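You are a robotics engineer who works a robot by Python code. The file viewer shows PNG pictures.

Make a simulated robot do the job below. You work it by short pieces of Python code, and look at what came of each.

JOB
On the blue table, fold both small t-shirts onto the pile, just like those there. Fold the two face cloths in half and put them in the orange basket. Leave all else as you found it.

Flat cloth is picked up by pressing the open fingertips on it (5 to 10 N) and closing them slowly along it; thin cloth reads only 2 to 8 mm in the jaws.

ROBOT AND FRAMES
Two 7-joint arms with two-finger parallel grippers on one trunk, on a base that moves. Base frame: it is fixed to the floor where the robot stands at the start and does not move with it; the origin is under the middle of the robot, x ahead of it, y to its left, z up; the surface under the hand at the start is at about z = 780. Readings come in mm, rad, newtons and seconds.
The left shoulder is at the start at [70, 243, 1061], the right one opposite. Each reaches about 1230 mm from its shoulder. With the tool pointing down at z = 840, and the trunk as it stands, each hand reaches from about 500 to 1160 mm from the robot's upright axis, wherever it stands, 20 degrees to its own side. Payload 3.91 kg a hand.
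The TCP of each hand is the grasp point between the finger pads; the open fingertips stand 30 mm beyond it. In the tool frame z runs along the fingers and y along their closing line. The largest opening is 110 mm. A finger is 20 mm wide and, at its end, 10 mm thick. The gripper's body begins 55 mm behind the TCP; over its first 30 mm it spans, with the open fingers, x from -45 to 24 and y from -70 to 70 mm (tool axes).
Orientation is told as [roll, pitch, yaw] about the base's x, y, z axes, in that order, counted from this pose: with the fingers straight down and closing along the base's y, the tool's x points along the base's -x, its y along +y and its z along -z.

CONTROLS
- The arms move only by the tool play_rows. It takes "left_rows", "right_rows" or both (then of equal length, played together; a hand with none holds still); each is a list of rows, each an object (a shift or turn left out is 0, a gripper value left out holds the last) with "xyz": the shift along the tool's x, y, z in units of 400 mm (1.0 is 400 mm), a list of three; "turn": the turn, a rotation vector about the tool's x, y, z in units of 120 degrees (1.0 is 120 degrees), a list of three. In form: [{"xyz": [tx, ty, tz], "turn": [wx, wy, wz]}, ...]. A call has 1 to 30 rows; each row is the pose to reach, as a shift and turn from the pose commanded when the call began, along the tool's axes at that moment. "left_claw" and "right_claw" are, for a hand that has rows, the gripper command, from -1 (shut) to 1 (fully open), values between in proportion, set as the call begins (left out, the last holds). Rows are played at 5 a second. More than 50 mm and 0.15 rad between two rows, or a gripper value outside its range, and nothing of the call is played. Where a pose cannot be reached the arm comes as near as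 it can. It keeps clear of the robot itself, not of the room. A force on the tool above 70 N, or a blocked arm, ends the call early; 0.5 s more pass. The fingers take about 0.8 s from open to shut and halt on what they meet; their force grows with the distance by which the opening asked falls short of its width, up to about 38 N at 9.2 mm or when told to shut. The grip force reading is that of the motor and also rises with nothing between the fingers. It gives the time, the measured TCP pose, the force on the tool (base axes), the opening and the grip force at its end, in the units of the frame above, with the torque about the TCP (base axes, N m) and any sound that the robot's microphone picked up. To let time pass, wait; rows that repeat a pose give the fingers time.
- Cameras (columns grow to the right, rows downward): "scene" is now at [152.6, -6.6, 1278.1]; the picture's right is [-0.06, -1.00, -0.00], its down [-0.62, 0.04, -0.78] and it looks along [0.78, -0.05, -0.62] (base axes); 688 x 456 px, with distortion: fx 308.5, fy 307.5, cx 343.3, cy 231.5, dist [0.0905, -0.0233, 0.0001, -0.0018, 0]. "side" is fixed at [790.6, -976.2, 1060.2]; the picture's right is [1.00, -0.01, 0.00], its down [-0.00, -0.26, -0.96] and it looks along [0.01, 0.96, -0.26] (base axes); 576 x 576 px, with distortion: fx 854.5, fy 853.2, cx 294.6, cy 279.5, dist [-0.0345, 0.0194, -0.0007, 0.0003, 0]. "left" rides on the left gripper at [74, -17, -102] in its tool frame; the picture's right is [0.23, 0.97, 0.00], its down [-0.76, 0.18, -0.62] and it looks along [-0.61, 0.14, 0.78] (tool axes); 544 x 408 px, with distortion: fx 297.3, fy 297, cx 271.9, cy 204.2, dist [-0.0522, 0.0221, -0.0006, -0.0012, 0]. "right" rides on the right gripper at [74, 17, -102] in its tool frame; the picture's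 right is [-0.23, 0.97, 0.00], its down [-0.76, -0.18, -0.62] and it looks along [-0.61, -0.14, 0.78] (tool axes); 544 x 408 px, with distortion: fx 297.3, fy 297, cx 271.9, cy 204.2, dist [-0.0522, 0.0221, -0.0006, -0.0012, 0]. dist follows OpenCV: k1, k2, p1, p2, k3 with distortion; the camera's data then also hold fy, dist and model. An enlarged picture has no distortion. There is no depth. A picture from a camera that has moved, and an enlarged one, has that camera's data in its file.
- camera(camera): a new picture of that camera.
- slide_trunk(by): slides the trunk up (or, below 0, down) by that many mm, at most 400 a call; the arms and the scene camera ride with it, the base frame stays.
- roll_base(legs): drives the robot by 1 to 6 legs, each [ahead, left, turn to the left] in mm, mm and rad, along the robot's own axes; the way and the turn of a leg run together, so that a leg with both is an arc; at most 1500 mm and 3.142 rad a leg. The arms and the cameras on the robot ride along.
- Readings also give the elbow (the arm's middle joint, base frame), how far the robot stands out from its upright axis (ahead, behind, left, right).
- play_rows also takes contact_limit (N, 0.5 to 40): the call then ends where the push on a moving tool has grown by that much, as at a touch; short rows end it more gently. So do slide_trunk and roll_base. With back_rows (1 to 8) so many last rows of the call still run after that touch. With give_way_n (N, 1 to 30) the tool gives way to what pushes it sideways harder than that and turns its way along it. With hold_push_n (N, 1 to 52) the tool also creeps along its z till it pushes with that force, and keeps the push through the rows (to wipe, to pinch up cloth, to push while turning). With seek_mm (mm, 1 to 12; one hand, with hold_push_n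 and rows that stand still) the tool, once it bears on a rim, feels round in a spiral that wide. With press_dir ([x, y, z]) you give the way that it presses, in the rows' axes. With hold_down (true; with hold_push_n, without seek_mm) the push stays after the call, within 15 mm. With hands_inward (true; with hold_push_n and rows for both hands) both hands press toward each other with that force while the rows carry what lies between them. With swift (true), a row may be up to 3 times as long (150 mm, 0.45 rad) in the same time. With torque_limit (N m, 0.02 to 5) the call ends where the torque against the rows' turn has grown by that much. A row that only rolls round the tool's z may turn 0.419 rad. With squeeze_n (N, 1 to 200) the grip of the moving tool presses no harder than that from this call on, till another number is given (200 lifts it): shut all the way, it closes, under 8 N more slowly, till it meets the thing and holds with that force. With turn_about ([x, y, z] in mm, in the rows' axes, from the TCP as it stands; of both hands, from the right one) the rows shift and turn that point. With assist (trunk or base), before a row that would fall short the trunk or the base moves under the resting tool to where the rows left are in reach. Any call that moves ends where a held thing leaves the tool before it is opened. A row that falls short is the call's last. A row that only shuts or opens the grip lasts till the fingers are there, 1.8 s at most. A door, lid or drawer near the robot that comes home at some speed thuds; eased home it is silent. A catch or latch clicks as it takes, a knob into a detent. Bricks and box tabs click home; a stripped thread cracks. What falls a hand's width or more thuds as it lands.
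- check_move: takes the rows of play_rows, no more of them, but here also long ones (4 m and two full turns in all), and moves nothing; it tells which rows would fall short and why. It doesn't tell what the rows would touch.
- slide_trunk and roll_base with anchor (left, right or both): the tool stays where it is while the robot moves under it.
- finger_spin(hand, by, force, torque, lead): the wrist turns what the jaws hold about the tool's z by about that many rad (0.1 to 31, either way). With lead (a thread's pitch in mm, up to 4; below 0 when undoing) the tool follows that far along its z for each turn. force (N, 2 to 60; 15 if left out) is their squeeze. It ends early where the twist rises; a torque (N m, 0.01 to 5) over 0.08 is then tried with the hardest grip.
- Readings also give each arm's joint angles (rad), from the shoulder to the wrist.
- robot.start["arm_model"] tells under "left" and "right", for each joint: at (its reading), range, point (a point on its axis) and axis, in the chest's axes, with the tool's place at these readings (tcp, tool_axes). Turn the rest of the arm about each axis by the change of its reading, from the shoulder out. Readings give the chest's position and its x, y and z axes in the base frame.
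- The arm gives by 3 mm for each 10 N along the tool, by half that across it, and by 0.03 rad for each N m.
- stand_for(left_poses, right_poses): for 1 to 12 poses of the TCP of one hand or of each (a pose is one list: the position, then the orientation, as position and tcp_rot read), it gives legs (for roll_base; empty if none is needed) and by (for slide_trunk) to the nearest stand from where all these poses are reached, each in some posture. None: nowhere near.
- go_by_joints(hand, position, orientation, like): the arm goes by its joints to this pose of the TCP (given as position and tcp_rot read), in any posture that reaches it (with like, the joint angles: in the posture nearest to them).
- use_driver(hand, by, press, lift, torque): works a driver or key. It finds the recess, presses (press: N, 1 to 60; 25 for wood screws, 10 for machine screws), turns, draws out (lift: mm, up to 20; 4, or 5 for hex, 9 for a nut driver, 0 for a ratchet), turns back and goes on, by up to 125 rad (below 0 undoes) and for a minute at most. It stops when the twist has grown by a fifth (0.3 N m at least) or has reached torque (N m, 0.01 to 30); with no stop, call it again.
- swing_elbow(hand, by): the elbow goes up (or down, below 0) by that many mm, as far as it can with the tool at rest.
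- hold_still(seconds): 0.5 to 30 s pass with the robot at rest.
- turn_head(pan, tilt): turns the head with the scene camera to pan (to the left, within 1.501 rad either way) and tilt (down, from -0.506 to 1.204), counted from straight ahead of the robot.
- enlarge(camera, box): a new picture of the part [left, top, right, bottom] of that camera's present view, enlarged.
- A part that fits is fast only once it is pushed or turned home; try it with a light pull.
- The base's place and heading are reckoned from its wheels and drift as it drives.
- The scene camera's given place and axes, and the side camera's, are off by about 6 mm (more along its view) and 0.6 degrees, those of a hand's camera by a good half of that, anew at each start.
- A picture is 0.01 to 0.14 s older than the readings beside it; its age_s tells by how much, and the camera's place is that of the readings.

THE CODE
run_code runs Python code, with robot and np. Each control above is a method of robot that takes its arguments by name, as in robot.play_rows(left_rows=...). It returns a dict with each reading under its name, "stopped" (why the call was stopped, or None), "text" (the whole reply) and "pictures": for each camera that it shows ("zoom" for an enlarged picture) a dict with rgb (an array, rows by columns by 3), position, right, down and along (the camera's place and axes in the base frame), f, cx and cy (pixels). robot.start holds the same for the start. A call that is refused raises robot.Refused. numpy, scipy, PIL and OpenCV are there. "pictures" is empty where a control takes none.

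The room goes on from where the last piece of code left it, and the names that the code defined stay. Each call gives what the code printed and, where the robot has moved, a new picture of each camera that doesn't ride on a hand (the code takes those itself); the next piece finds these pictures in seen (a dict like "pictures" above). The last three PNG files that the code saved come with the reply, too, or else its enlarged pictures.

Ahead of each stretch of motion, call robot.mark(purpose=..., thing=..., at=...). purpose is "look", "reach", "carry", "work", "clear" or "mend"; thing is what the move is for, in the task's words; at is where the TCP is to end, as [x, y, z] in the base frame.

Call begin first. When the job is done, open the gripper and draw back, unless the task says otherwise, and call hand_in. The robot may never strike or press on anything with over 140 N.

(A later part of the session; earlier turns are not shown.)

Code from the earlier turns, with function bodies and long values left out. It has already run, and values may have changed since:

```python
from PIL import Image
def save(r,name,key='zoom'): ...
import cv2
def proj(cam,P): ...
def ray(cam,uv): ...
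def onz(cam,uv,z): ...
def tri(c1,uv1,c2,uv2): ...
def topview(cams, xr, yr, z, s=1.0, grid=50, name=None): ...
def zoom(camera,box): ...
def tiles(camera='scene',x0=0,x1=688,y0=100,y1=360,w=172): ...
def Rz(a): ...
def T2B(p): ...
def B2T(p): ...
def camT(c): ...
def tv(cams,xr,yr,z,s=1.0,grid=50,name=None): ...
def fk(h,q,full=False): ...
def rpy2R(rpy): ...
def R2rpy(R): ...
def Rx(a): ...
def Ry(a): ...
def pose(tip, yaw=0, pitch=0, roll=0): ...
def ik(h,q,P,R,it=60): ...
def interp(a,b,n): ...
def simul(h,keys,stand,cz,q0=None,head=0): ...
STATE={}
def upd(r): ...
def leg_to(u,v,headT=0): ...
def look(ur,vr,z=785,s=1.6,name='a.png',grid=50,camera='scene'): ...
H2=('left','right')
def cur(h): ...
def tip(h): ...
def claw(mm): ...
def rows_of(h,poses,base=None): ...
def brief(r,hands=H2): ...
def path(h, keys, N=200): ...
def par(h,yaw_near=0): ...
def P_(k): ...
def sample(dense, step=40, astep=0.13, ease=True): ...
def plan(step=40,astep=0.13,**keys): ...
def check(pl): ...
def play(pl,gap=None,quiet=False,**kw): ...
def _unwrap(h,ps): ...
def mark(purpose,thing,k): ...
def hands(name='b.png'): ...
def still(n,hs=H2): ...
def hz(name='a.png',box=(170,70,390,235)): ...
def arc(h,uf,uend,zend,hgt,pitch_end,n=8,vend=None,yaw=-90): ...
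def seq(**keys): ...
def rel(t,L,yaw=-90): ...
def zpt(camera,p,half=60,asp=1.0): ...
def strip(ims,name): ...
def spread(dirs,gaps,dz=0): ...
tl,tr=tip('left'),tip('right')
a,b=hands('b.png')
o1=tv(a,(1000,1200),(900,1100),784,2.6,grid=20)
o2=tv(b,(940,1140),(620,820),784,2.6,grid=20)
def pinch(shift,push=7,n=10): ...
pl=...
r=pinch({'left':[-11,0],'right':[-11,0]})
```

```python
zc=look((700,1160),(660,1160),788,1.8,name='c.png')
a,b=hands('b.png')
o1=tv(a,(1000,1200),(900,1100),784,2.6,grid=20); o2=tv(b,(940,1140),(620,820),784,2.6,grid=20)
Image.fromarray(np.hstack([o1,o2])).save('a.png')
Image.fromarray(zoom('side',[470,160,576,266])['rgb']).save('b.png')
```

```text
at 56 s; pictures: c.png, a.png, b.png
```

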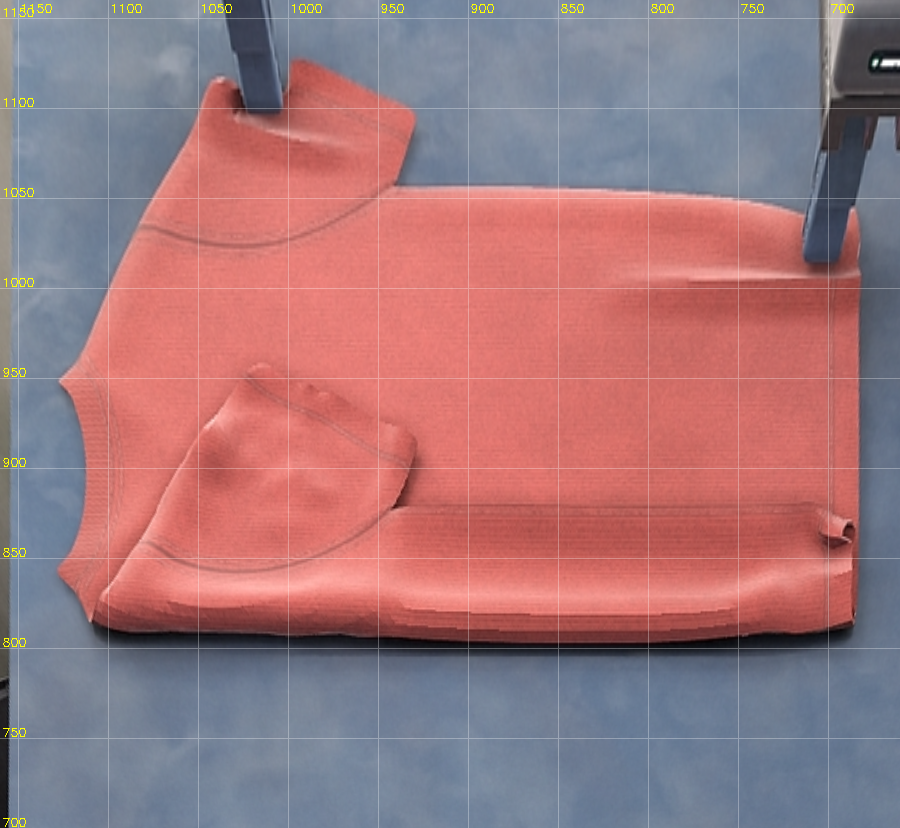

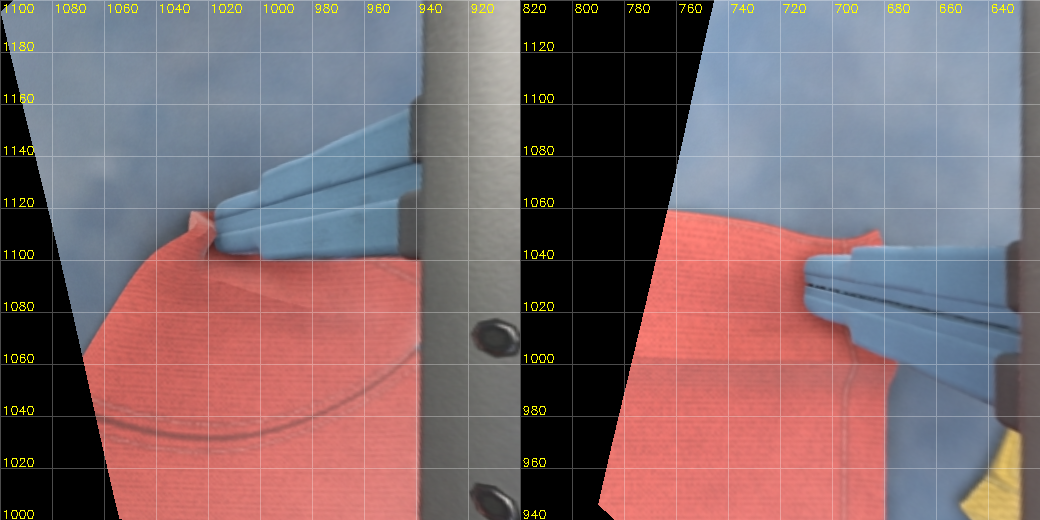

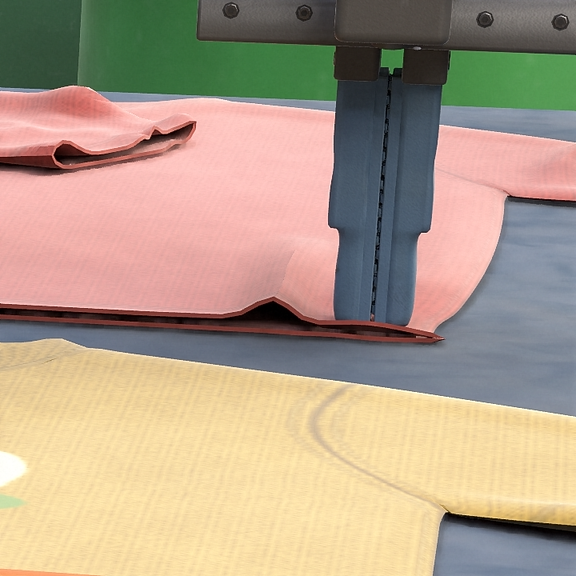

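```python
tl,tr=tip('left'),tip('right')
mark('mend','pink t-shirt, grip the far side anew',[1037,699,795,-90])
pl=seq(left=[[tl[0]+d,tl[1],z,-90,0,0] for d,z in ((2,783),(5,784),(8,787),(8,793),(8,798))],
       right=[[tr[0]+d,tr[1],z,-90,0,0] for d,z in ((5,782.9),(11,782.9),(17,782.9),(17,790),(12,797))])
r=play(pl)
r=upd(robot.play_rows(right_rows=rows_of('right',[P_([1037,699,796,-90,0,0])]),right_claw=claw(38))); brief(r)
zc=look((700,1160),(660,1160),788,1.8,name='c.png')
hz('a.png',(140,40,420,250))
Image.fromarray(zpt('scene',[1110,1010,790],80)['rgb']).save('b.png')
```

```text
t 57.4 stopped: None
  left tip [1121.4 1010.7  794.2] z [-0. -0. -1.] F [ 0.2 -0.2  0.3] gap 0.0 gripF 22.5 q [ 1.48  0.4  -1.78  1.09  1.61 -1.31 -0.88]
  right tip [1038.9  699.6  793.9] z [ 0.  0. -1.] F [0.1 0.1 0.2] gap 0.0 gripF 0.1 q [ 1.46  0.58 -1.74  1.4  -1.64  1.32 -0.73]
  > left joints allow a turn about the tool's z of: [2.094, -3.84]
  > right joints allow a turn about the tool's z of: [3.665, -2.094]
t 58.2 stopped: None
  left tip [1121.2 1010.7  794.2] z [-0. -0. -1.] F [-0.3  0.1  0.4] gap 0.0 gripF 22.7 q [ 1.48  0.4  -1.78  1.09  1.61 -1.31 -0.88]
  right tip [1036.6  698.7  795.9] z [ 0.   -0.01 -1.  ] F [0.2 0.3 0.1] gap 38.0 gripF 0.0 q [ 1.46  0.58 -1.74  1.41 -1.64  1.33 -0.73]
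  > right joints allow a turn about the tool's z of: [3.665, -2.094]
at 58 s; pictures: scene, side, c.png, a.png, b.png
```

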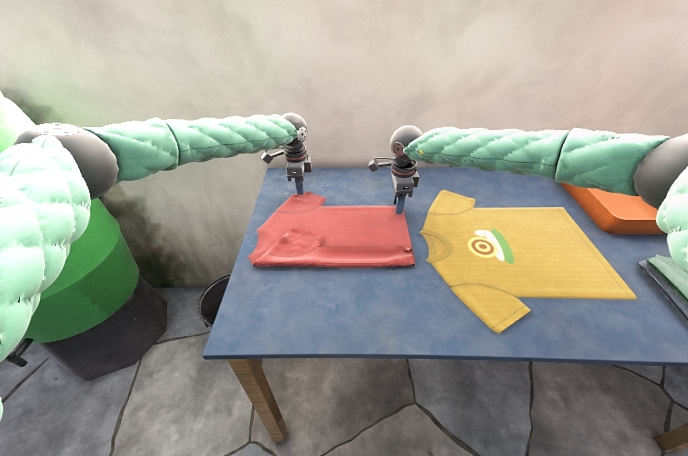

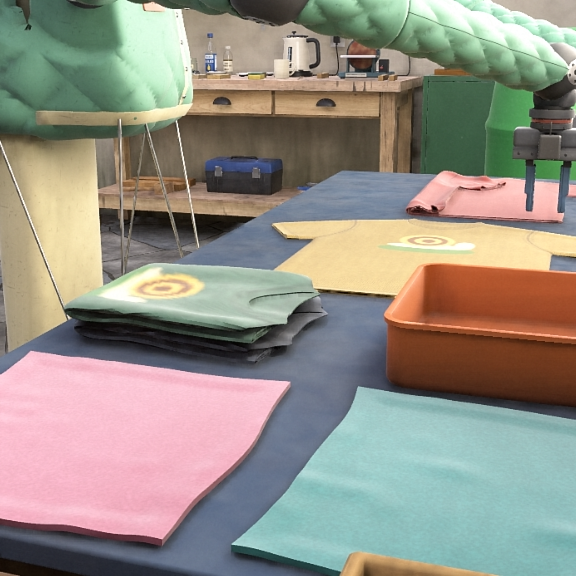

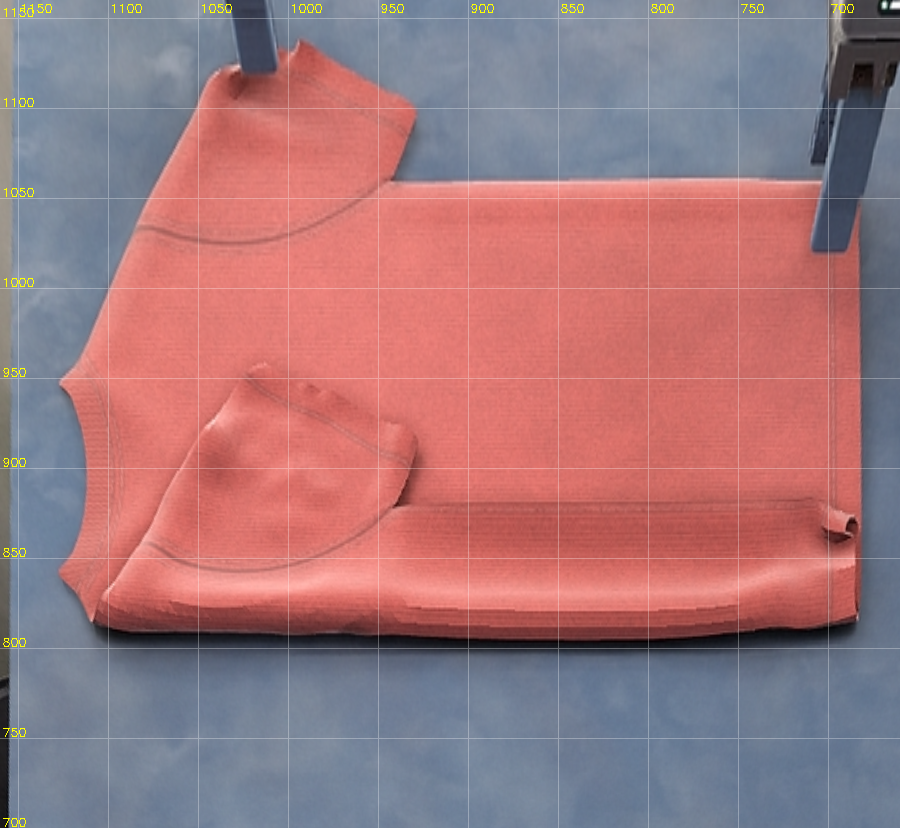

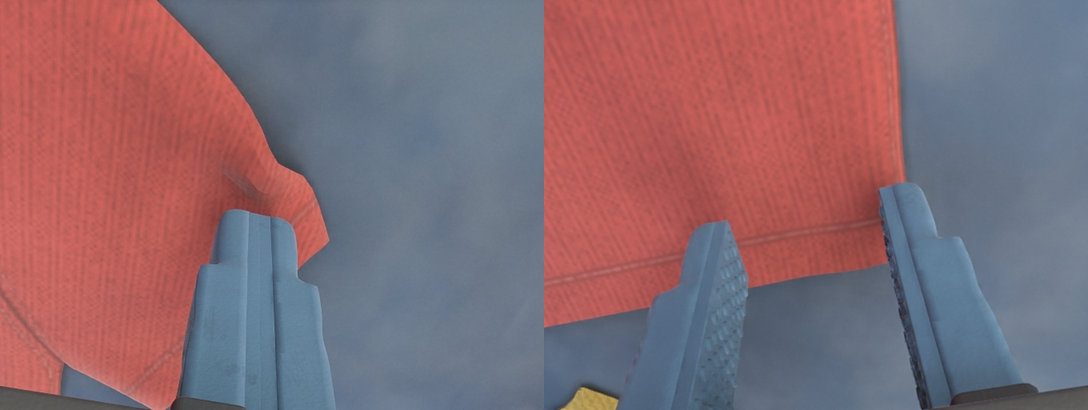

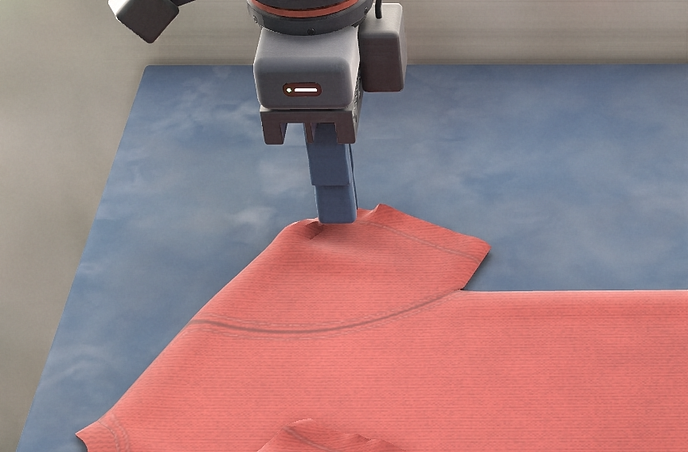

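```python
r=upd(robot.play_rows(left_rows=rows_of('left',[P_([1116,1011,801,-90,0,0])]),left_claw=claw(40))); brief(r)
def handtop(z=784,w=80,name='a.png',hs=H2):
    ims=[]
    for h in hs:
        c=robot.camera(camera=h)['pictures'][h]; t=tip(h); u0,v0=round(t[0],-1),round(t[1],-1)
        o=tv(c,(u0-w,u0+w),(v0-w,v0+w),z,280/w,grid=20)
        p,R=cur(h); g=STATE[h+'_finger_gap']/2
        for sg in (-1,1):
            q=np.array([t+R[:,0]*a+R[:,1]*sg*b for a,b in ((-10,g),(10,g),(10,g+10),(-10,g+10))])
            px=np.stack([(v0+w-q[:,1]),(u0+w-q[:,0])],1)*280/w
            cv2.polylines(o,[px.round().astype(np.int32)],True,(0,255,0),1)
        ims.append(o)
    Image.fromarray(np.hstack(ims)).save(name)
handtop()
hz('b.png',(140,40,420,250))
```

```text
t 59.0 stopped: None
  left tip [1115.5 1011.5  801.2] z [-0.  0. -1.] F [-0.2 -0.2  0.2] gap 40.0 gripF 0.0 q [ 1.49  0.41 -1.78  1.12  1.6  -1.31 -0.87]
  right tip [1036.6  698.7  795.9] z [ 0.   -0.01 -1.  ] F [0.1 0.1 0.3] gap 38.0 gripF 0.1 q [ 1.46  0.58 -1.74  1.41 -1.64  1.33 -0.73]
  > left joints allow a turn about the tool's z of: [2.094, -3.84]
at 59 s; pictures: scene, side, a.png, b.png
```

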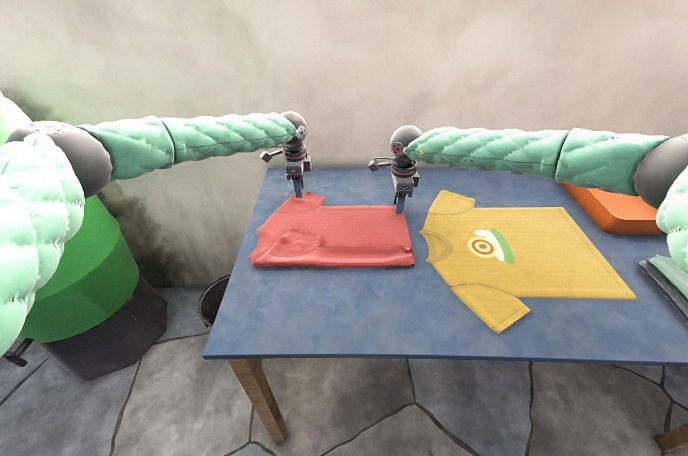

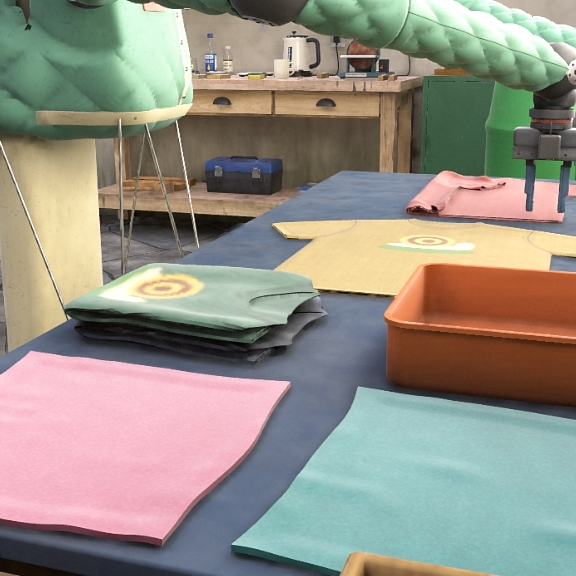

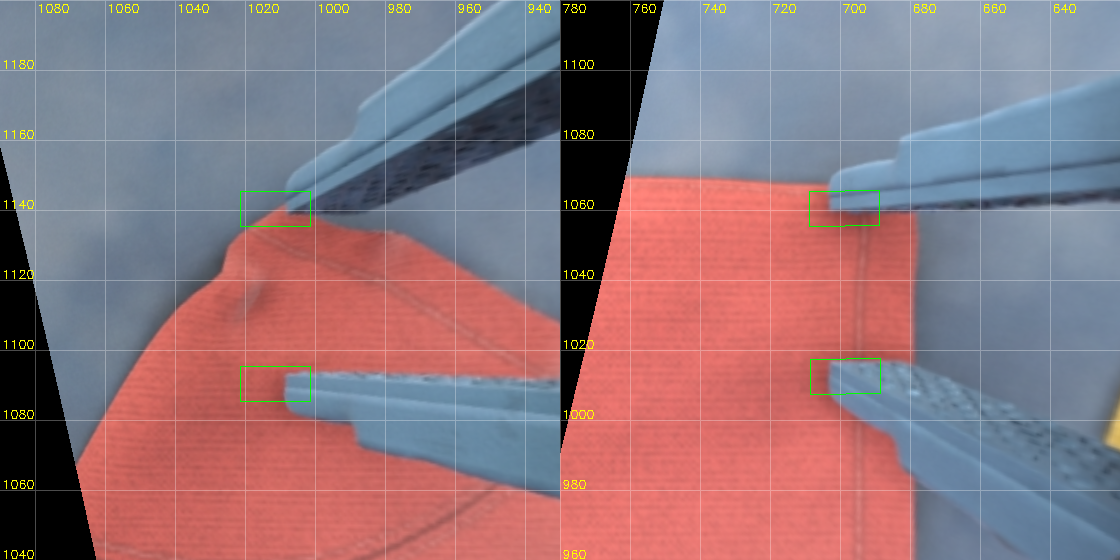

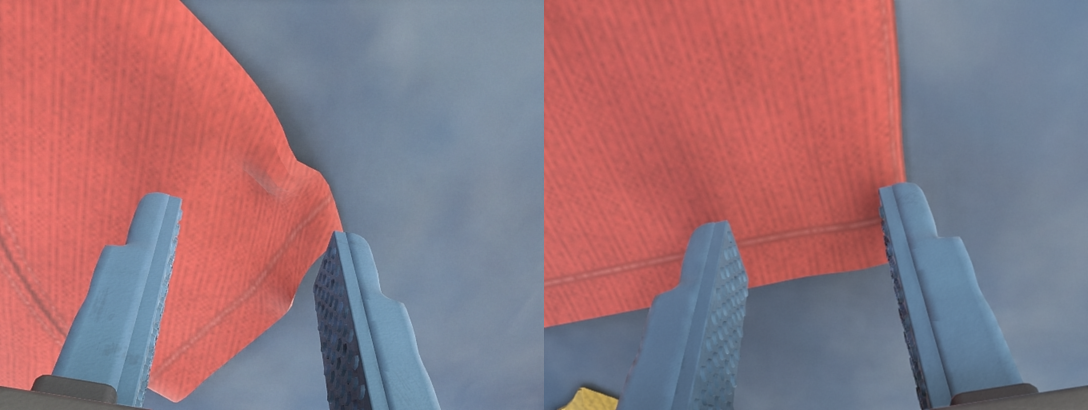

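```python
def pinch(shift,push=7,n=10):
    a={}
    for h,s in shift.items():
        p,R=cur(h); a[h+'_rows']=rows_of(h,[(p+np.r_[s,0]*(i+1)/n,R) for i in range(n)]); a[h+'_claw']=-1
    r=upd(robot.play_rows(**a,hold_push_n=push,squeeze_n=7))
    print('mid',r['t'],[r[h+'_finger_gap'] for h in shift])
    r=upd(robot.play_rows(**still(2,list(shift)),**{h+'_claw':-1 for h in shift},hold_push_n=push,squeeze_n=30)); brief(r,list(shift)); return r
mark('work','pink t-shirt, pinch the far side',[1090,1007,782,-90])
pl=plan(step=14,left=[[1107,1007,796,-90,0,0],[1107,1007,787,-90,0,0]],right=[[1035,699,791,-90,0,0],[1035,699,787,-90,0,0]])
r=play(pl,quiet=True)
r=upd(robot.play_rows(**still(4),hold_push_n=7)); brief(r)
r=pinch({'left':[-16,0],'right':[-16,0]})
hz('b.png')
zc=look((700,1160),(660,1160),788,1.8,name='c.png')
```

```text
t 61.0 stopped: None
  left tip [1106.8 1006.8  782.4] z [ 0. -0. -1.] F [ 1.5 -0.7  5.6] gap 40.0 gripF 0.2 q [ 1.47  0.42 -1.78  1.13  1.58 -1.3  -0.84]
  right tip [1035.1  699.1  782.7] z [-0.  0. -1.] F [0.2 1.  6. ] gap 38.0 gripF 0.0 q [ 1.44  0.58 -1.74  1.4  -1.64  1.31 -0.74]
  > left joints allow a turn about the tool's z of: [2.094, -3.84]
  > right joints allow a turn about the tool's z of: [3.665, -2.094]
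mid 63.5 [4.7, 3.9]
t 64.5 stopped: None
  left tip [1091.5 1006.8  782.3] z [ 0.  0. -1.] F [-0.7  0.6  8.3] gap 3.4 gripF 38.1 q [ 1.47  0.44 -1.78  1.19  1.57 -1.29 -0.81]
  right tip [1019.5  698.8  782.8] z [-0.    0.01 -1.  ] F [-0.5  1.4  6.4] gap 3.1 gripF 38.0 q [ 1.44  0.6  -1.74  1.44 -1.65  1.31 -0.7 ]
  > left joints allow a turn about the tool's z of: [2.094, -3.84]
  > right joints allow a turn about the tool's z of: [3.665, -2.269]
at 64 s; pictures: scene, side, b.png, c.png
```

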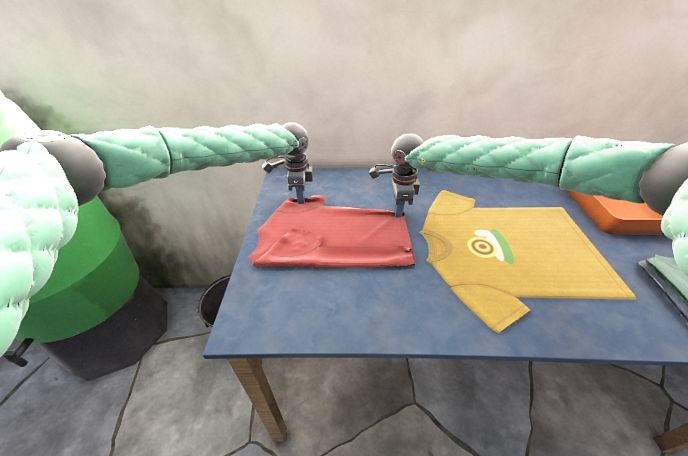

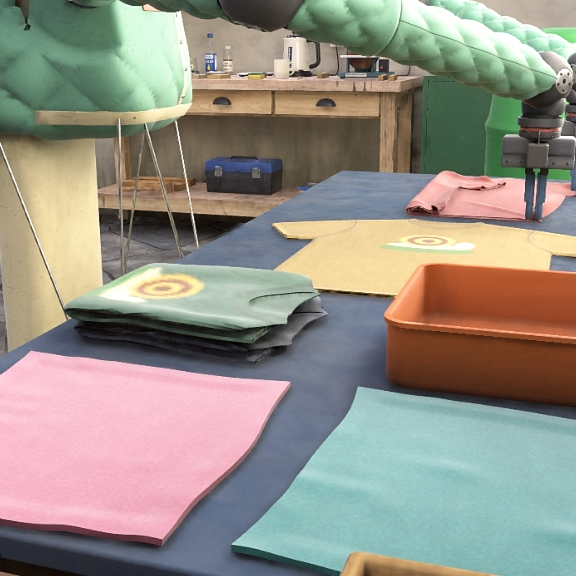

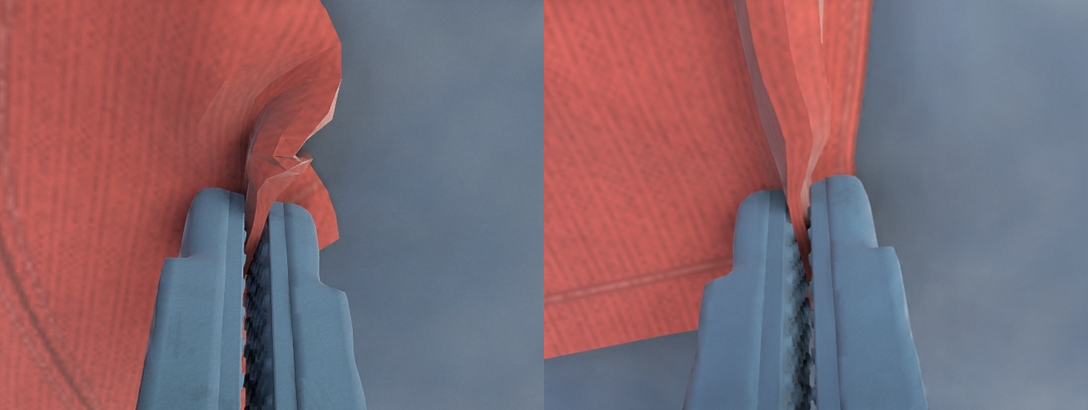

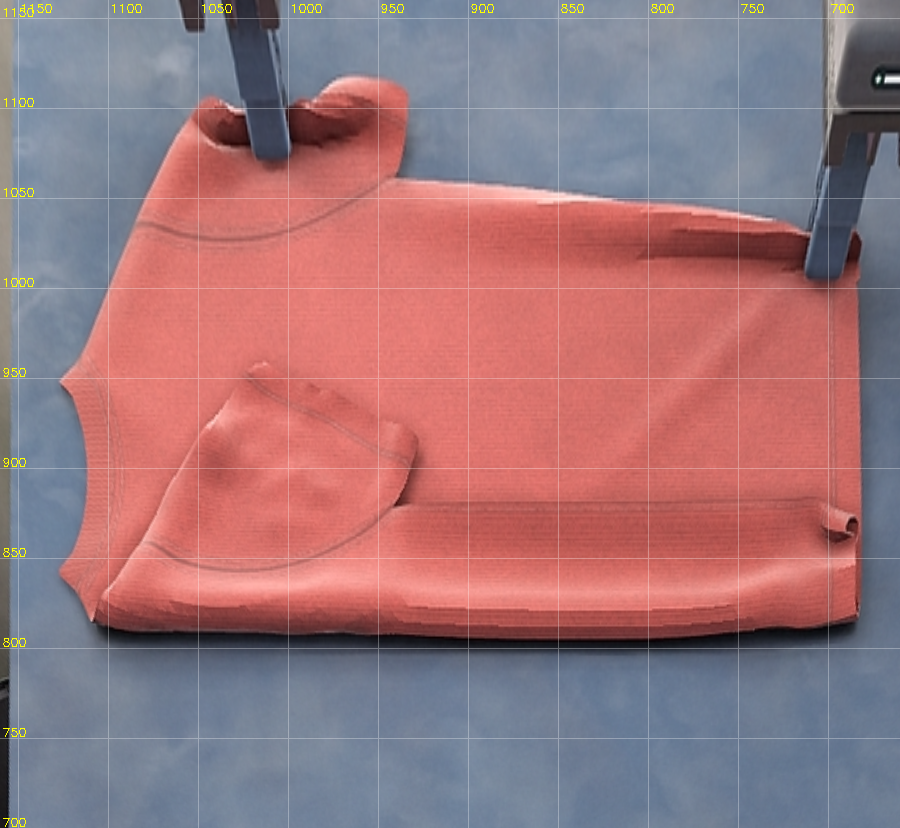

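```python
pl=plan(step=20,astep=0.08,left=arc('left',1000,912,806,74,-45),right=arc('right',1000,975,802,22,-45))
check(pl)
mark('work','pink t-shirt, fold the far side over',[912,1007,806,-90,-45])
r=play(pl)
hands('a.png')
zc=look((740,1100),(660,1160),790,1.8,name='c.png')
Image.fromarray(zoom('side',[400,140,540,230])['rgb']).save('b.png')
```

```text
15 rows; check: every row is in reach
t 68.5 stopped: None
  left tip [ 911.6 1005.5  803.2] z [ 0.7   0.   -0.71] F [-0.6  0.5 -0.1] gap 3.4 gripF 38.3 q [ 1.45  0.75 -1.91  2.05  0.44 -1.2   0.1 ]
  right tip [975.1 698.4 798.8] z [ 0.71  0.   -0.71] F [ 0.   0.3 -0.2] gap 3.1 gripF 37.7 q [ 1.38  0.79 -1.81  1.93 -2.68  1.1  -0.04]
  > left joints allow a turn about the tool's z of: [3.665, -4.363]
  > right joints allow a turn about the tool's z of: [3.665, -3.491]
at 69 s; pictures: scene, side, a.png, c.png, b.png
```

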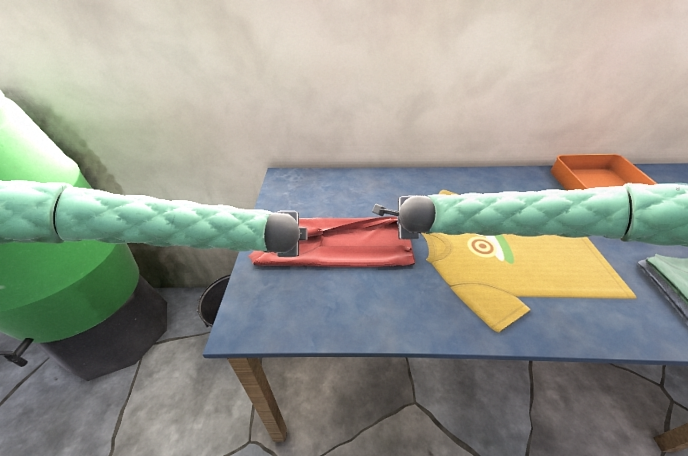

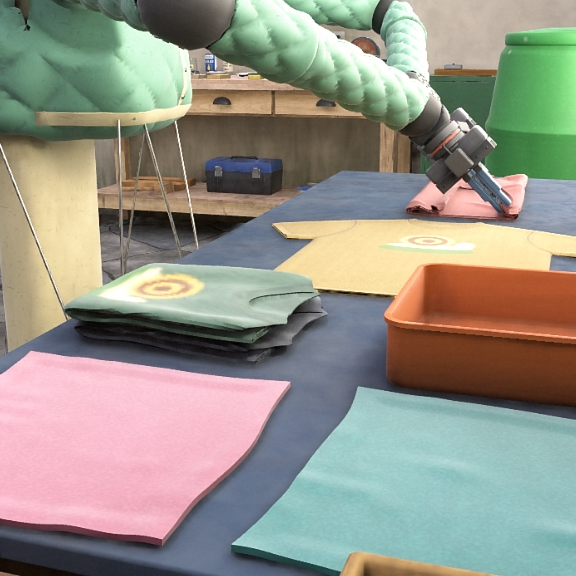

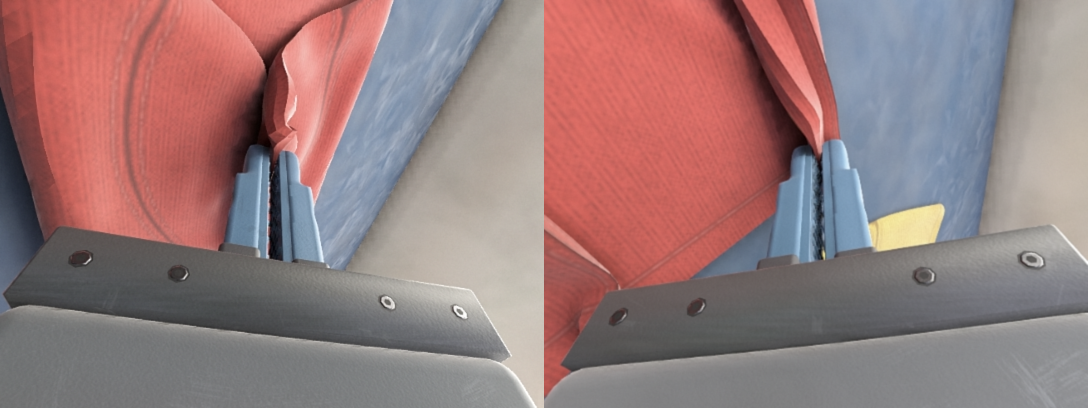

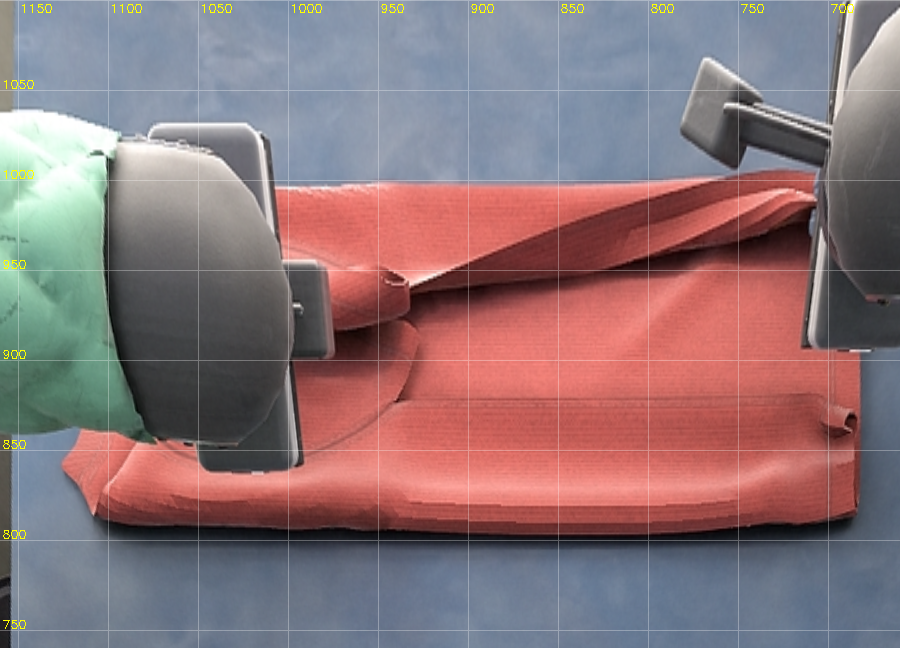

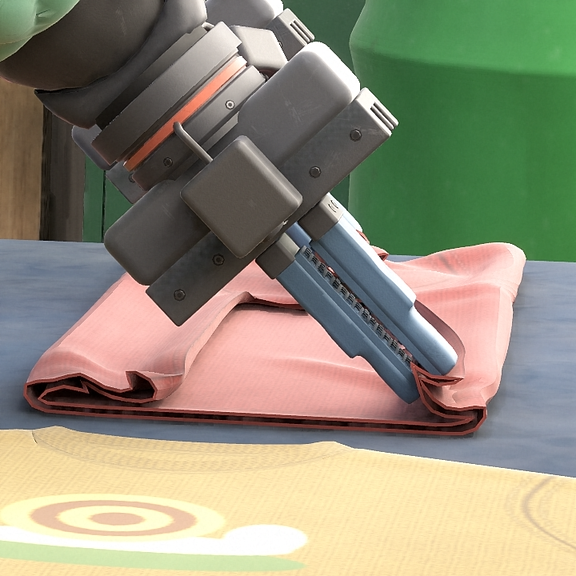

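```python
tl,tr=tip('left'),tip('right')
KLf=[(911,807,-45),(911,812,-43),(910,812,-36),(909,811,-28),(908,810,-20),(906,809,-12),(902,808,-5),(890,807,0),(874,807,0),(858,808,0),(843,812,0),(832,826,0),(828,845,0)]
KRt=[(974,803,-45),(973,806,-43),(972,806,-36),(971,805,-28),(970,804,-20),(968,803,-12),(964,802,-5),(952,799,0),(936,797,0),(920,797,0),(905,803,0),(895,820,0),(890,840,0)]
pl=seq(left=[[u,tl[1],z,-90,p,0] for u,z,p in KLf],right=[[u,tr[1],z,-90,p,0] for u,z,p in KRt])
mark('clear','pink t-shirt',[828,tl[1],845,-90,0])
r=play(pl,gap=30)
hands('a.png')
zc=look((740,1100),(660,1160),790,1.8,name='c.png')
Image.fromarray(zoom('side',[400,140,540,230])['rgb']).save('b.png')
```

```text
t 71.7 stopped: None
  left tip [ 828.6 1005.5  844.3] z [ 0. -0. -1.] F [-0.1  0.2  0.5] gap 30.4 gripF 0.1 q [ 1.59  0.74 -1.85  1.97  1.47 -1.32 -0.32]
  right tip [889.7 698.7 839.8] z [ 0. -0. -1.] F [-0.1  0.1  0.1] gap 30.2 gripF 0.0 q [ 1.53  0.76 -1.77  1.83 -1.67  1.36 -0.48]
  > left joints allow a turn about the tool's z of: [2.618, -3.316]
  > right joints allow a turn about the tool's z of: [3.491, -2.443]
at 72 s; pictures: scene, side, a.png, c.png, b.png
```

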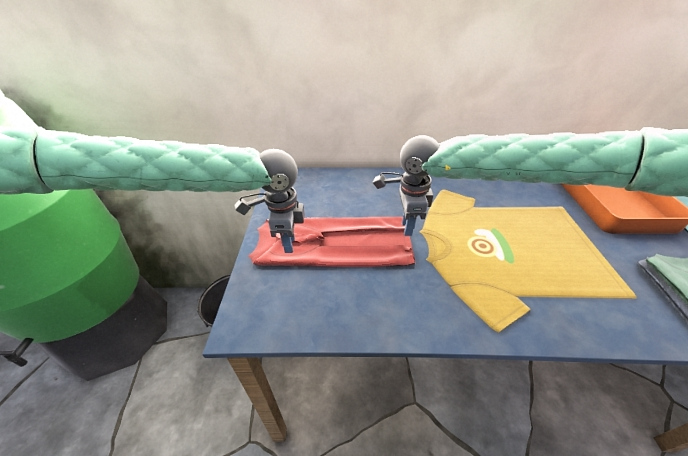

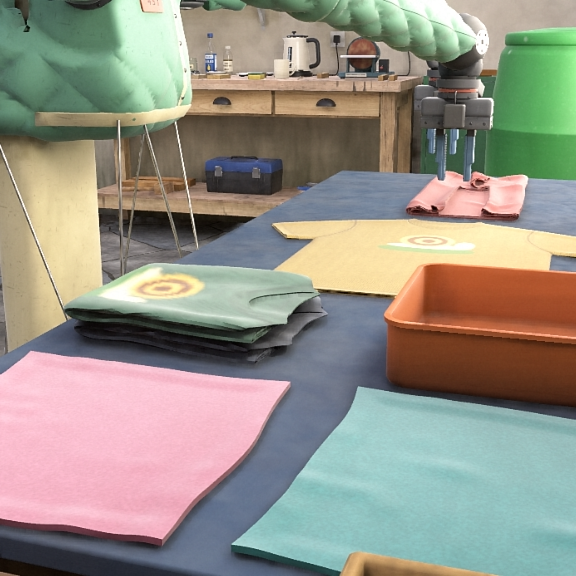

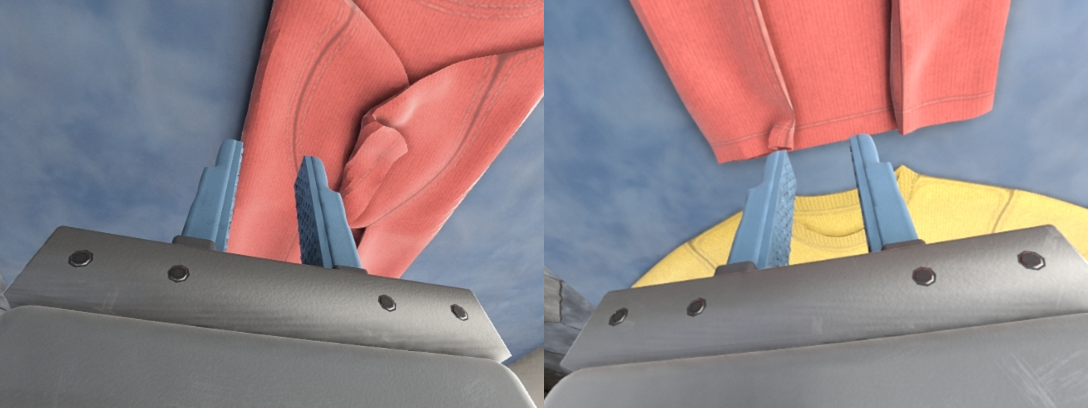

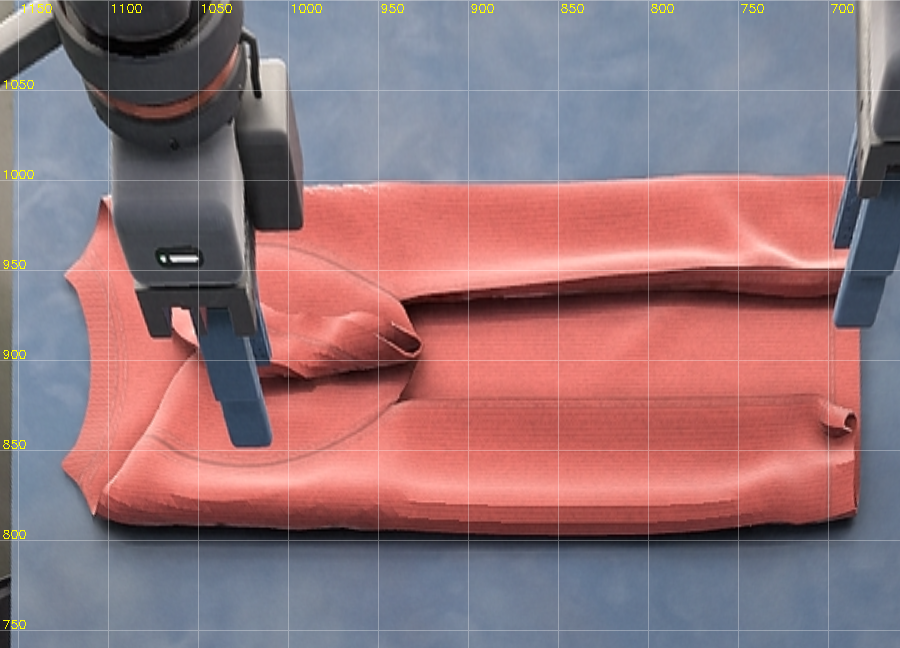

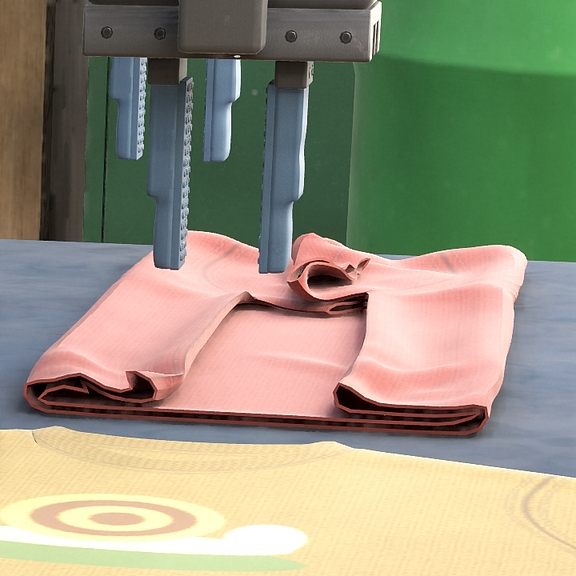

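```python
A=zpt('left',[905,1010,805],70); B=zpt('side',[905,1000,805],70); C=zpt('scene',[905,1000,805],90)
strip([A['rgb'],B['rgb']],'a.png'); Image.fromarray(C['rgb']).save('b.png')
tv(A,(840,1010),(920,1120),808,3.5,grid=20,name='c.png');
```

```text
at 72 s; pictures: a.png, b.png, c.png
```

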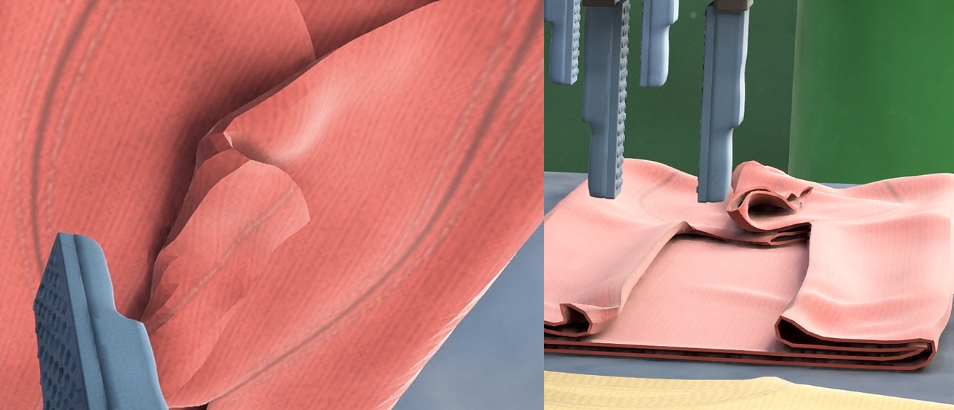

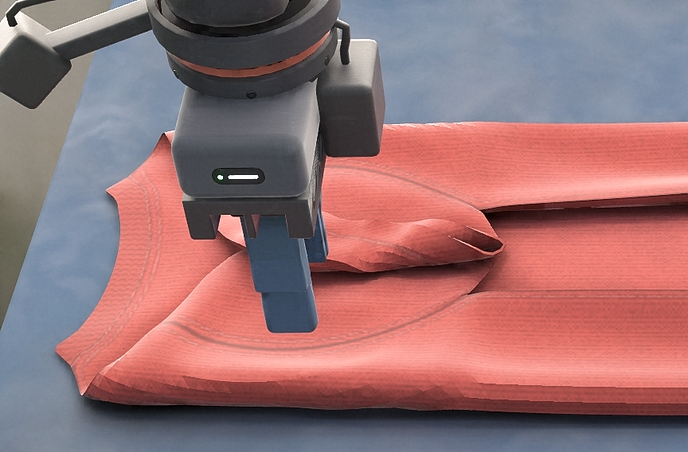

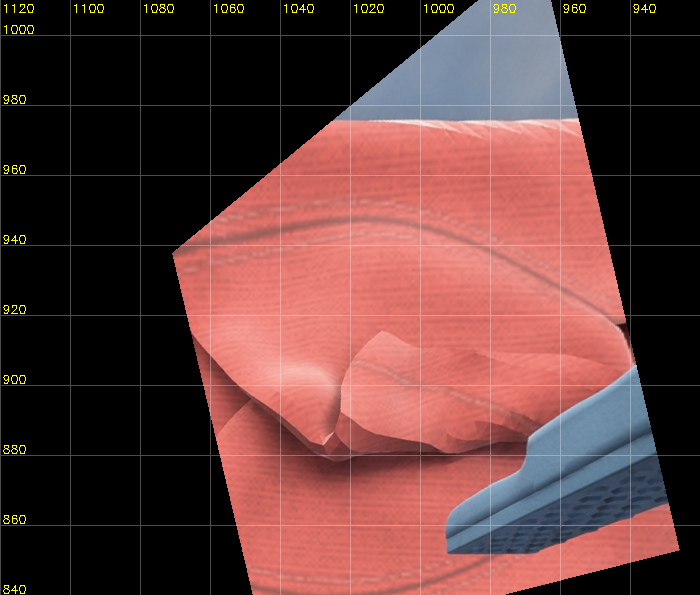

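```python
pl=plan(step=30,left=[[900,1004,842,-90,0,0],[932,1003,825,-90,0,0],[933,1003,791,-90,0,0]])
mark('mend','pink t-shirt, roll out the far sleeve end',[905,1003,789,-90])
r=play(pl,gap=4,quiet=True)
r=upd(robot.play_rows(**still(3,['left']),hold_push_n=3)); brief(r,['left'])
spread({'left':[-1,0]},[24,46,68])
A=zpt('left',[905,1010,800],80); B=zpt('side',[905,1000,805],70)
strip([A['rgb'],B['rgb']],'a.png')
```

```text
t 74.2 stopped: None
  left tip [ 933.3 1003.2  789.2] z [-0.  0. -1.] F [-0.1  0.6  1.2] gap 3.9 gripF 0.1 q [ 1.52  0.63 -1.85  1.68  1.49 -1.26 -0.5 ]
  > left joints allow a turn about the tool's z of: [2.443, -3.491]
24 [(array([ 923.4, 1003.3,  789.1]), array([ 0.5, -0. ,  1.4]), 23.7)] 75.1
46 [(array([ 911.5, 1003.1,  788.9]), array([0.8, 0.2, 1.6]), 45.5)] 75.9
68 [(array([ 900.7, 1003.5,  788.9]), array([0.2, 0.3, 1.4]), 67.6)] 76.7
at 77 s; pictures: scene, side, a.png
```

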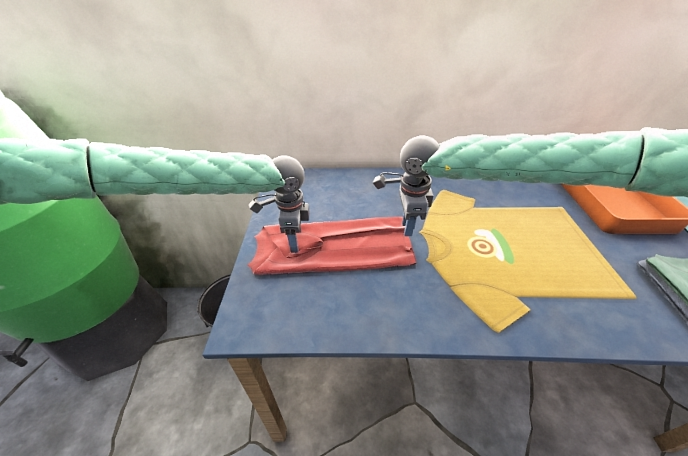

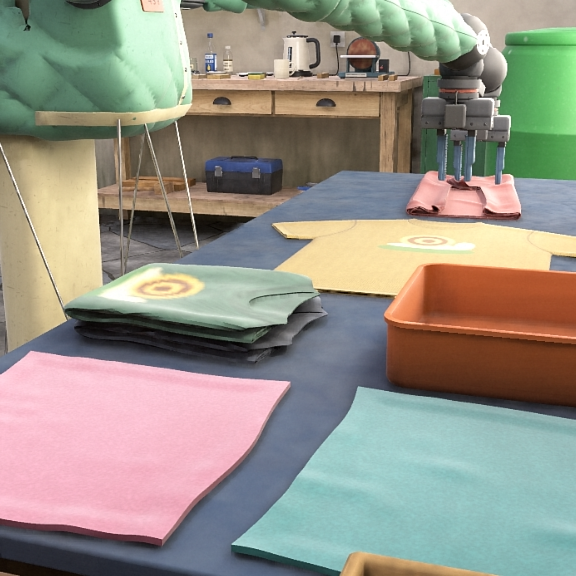

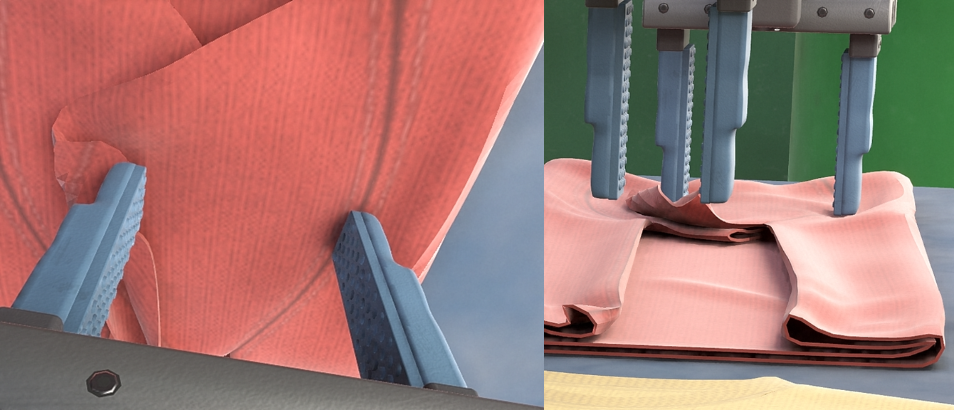

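```python
zc=look((740,1100),(660,1160),790,1.8,name='c.png')
a,b=hands('b.png')
tv(a,(760,1010),(900,1140),795,2.6,grid=20,name='a.png');
```

```text
at 77 s; pictures: c.png, b.png, a.png
```

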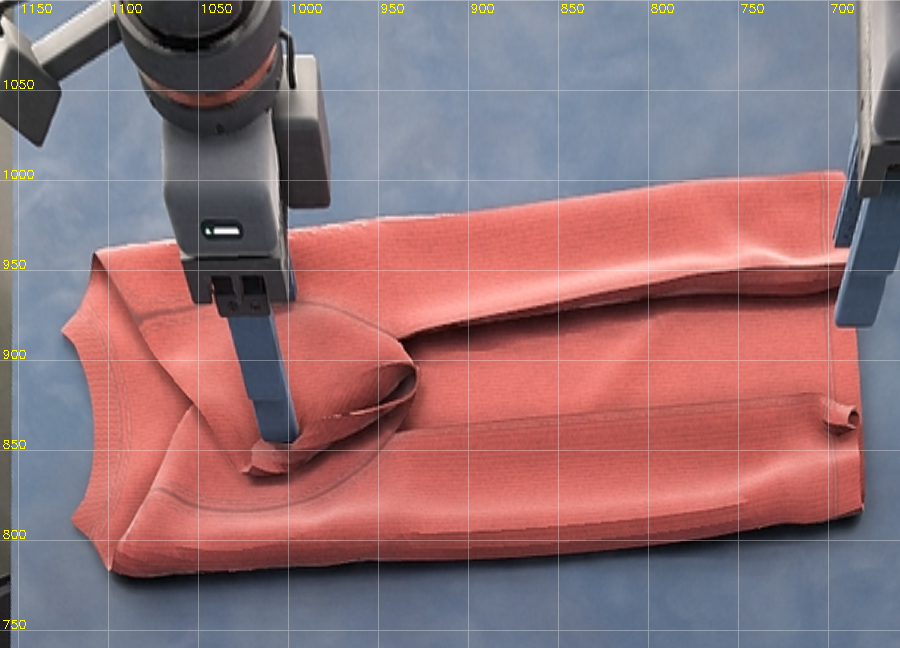

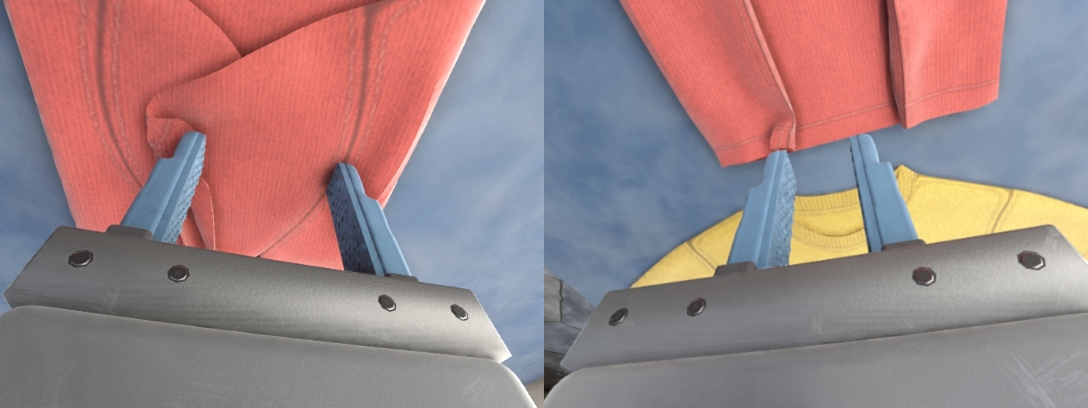

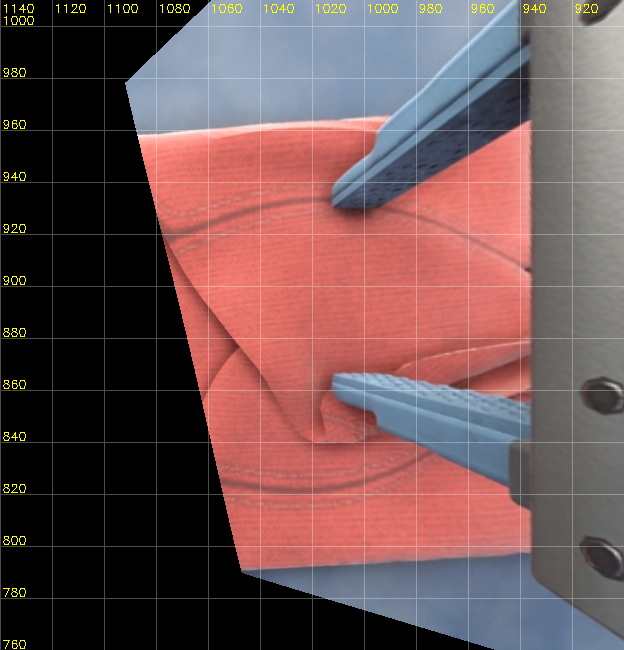

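```python
tl=tip('left')
pl=seq(left=[[tl[0]+a,tl[1]+b,z,-90,0,0] for a,b,z in ((-1,0,794),(-6,0,797),(-16,0,799),(-27,0,803),(-34,-3,815),(-34,-15,840),(-25,-35,865))])
mark('clear','pink t-shirt',[tl[0]-25,tl[1]-35,865,-90])
r=play(pl)
zc=look((740,1100),(660,1160),790,1.8,name='c.png')
A=zpt('left',[880,1000,800],90); B=zpt('side',[890,900,800],90)
strip([A['rgb'],B['rgb']],'a.png')
```

```text
t 78.7 stopped: None
  left tip [875.6 967.5 865. ] z [-0.  0. -1.] F [-0.3  0.5  0.2] gap 67.6 gripF 0.1 q [ 1.61  0.64 -1.82  1.85  1.52 -1.34 -0.36]
  > left joints allow a turn about the tool's z of: [2.618, -3.316]
at 79 s; pictures: scene, side, c.png, a.png
```

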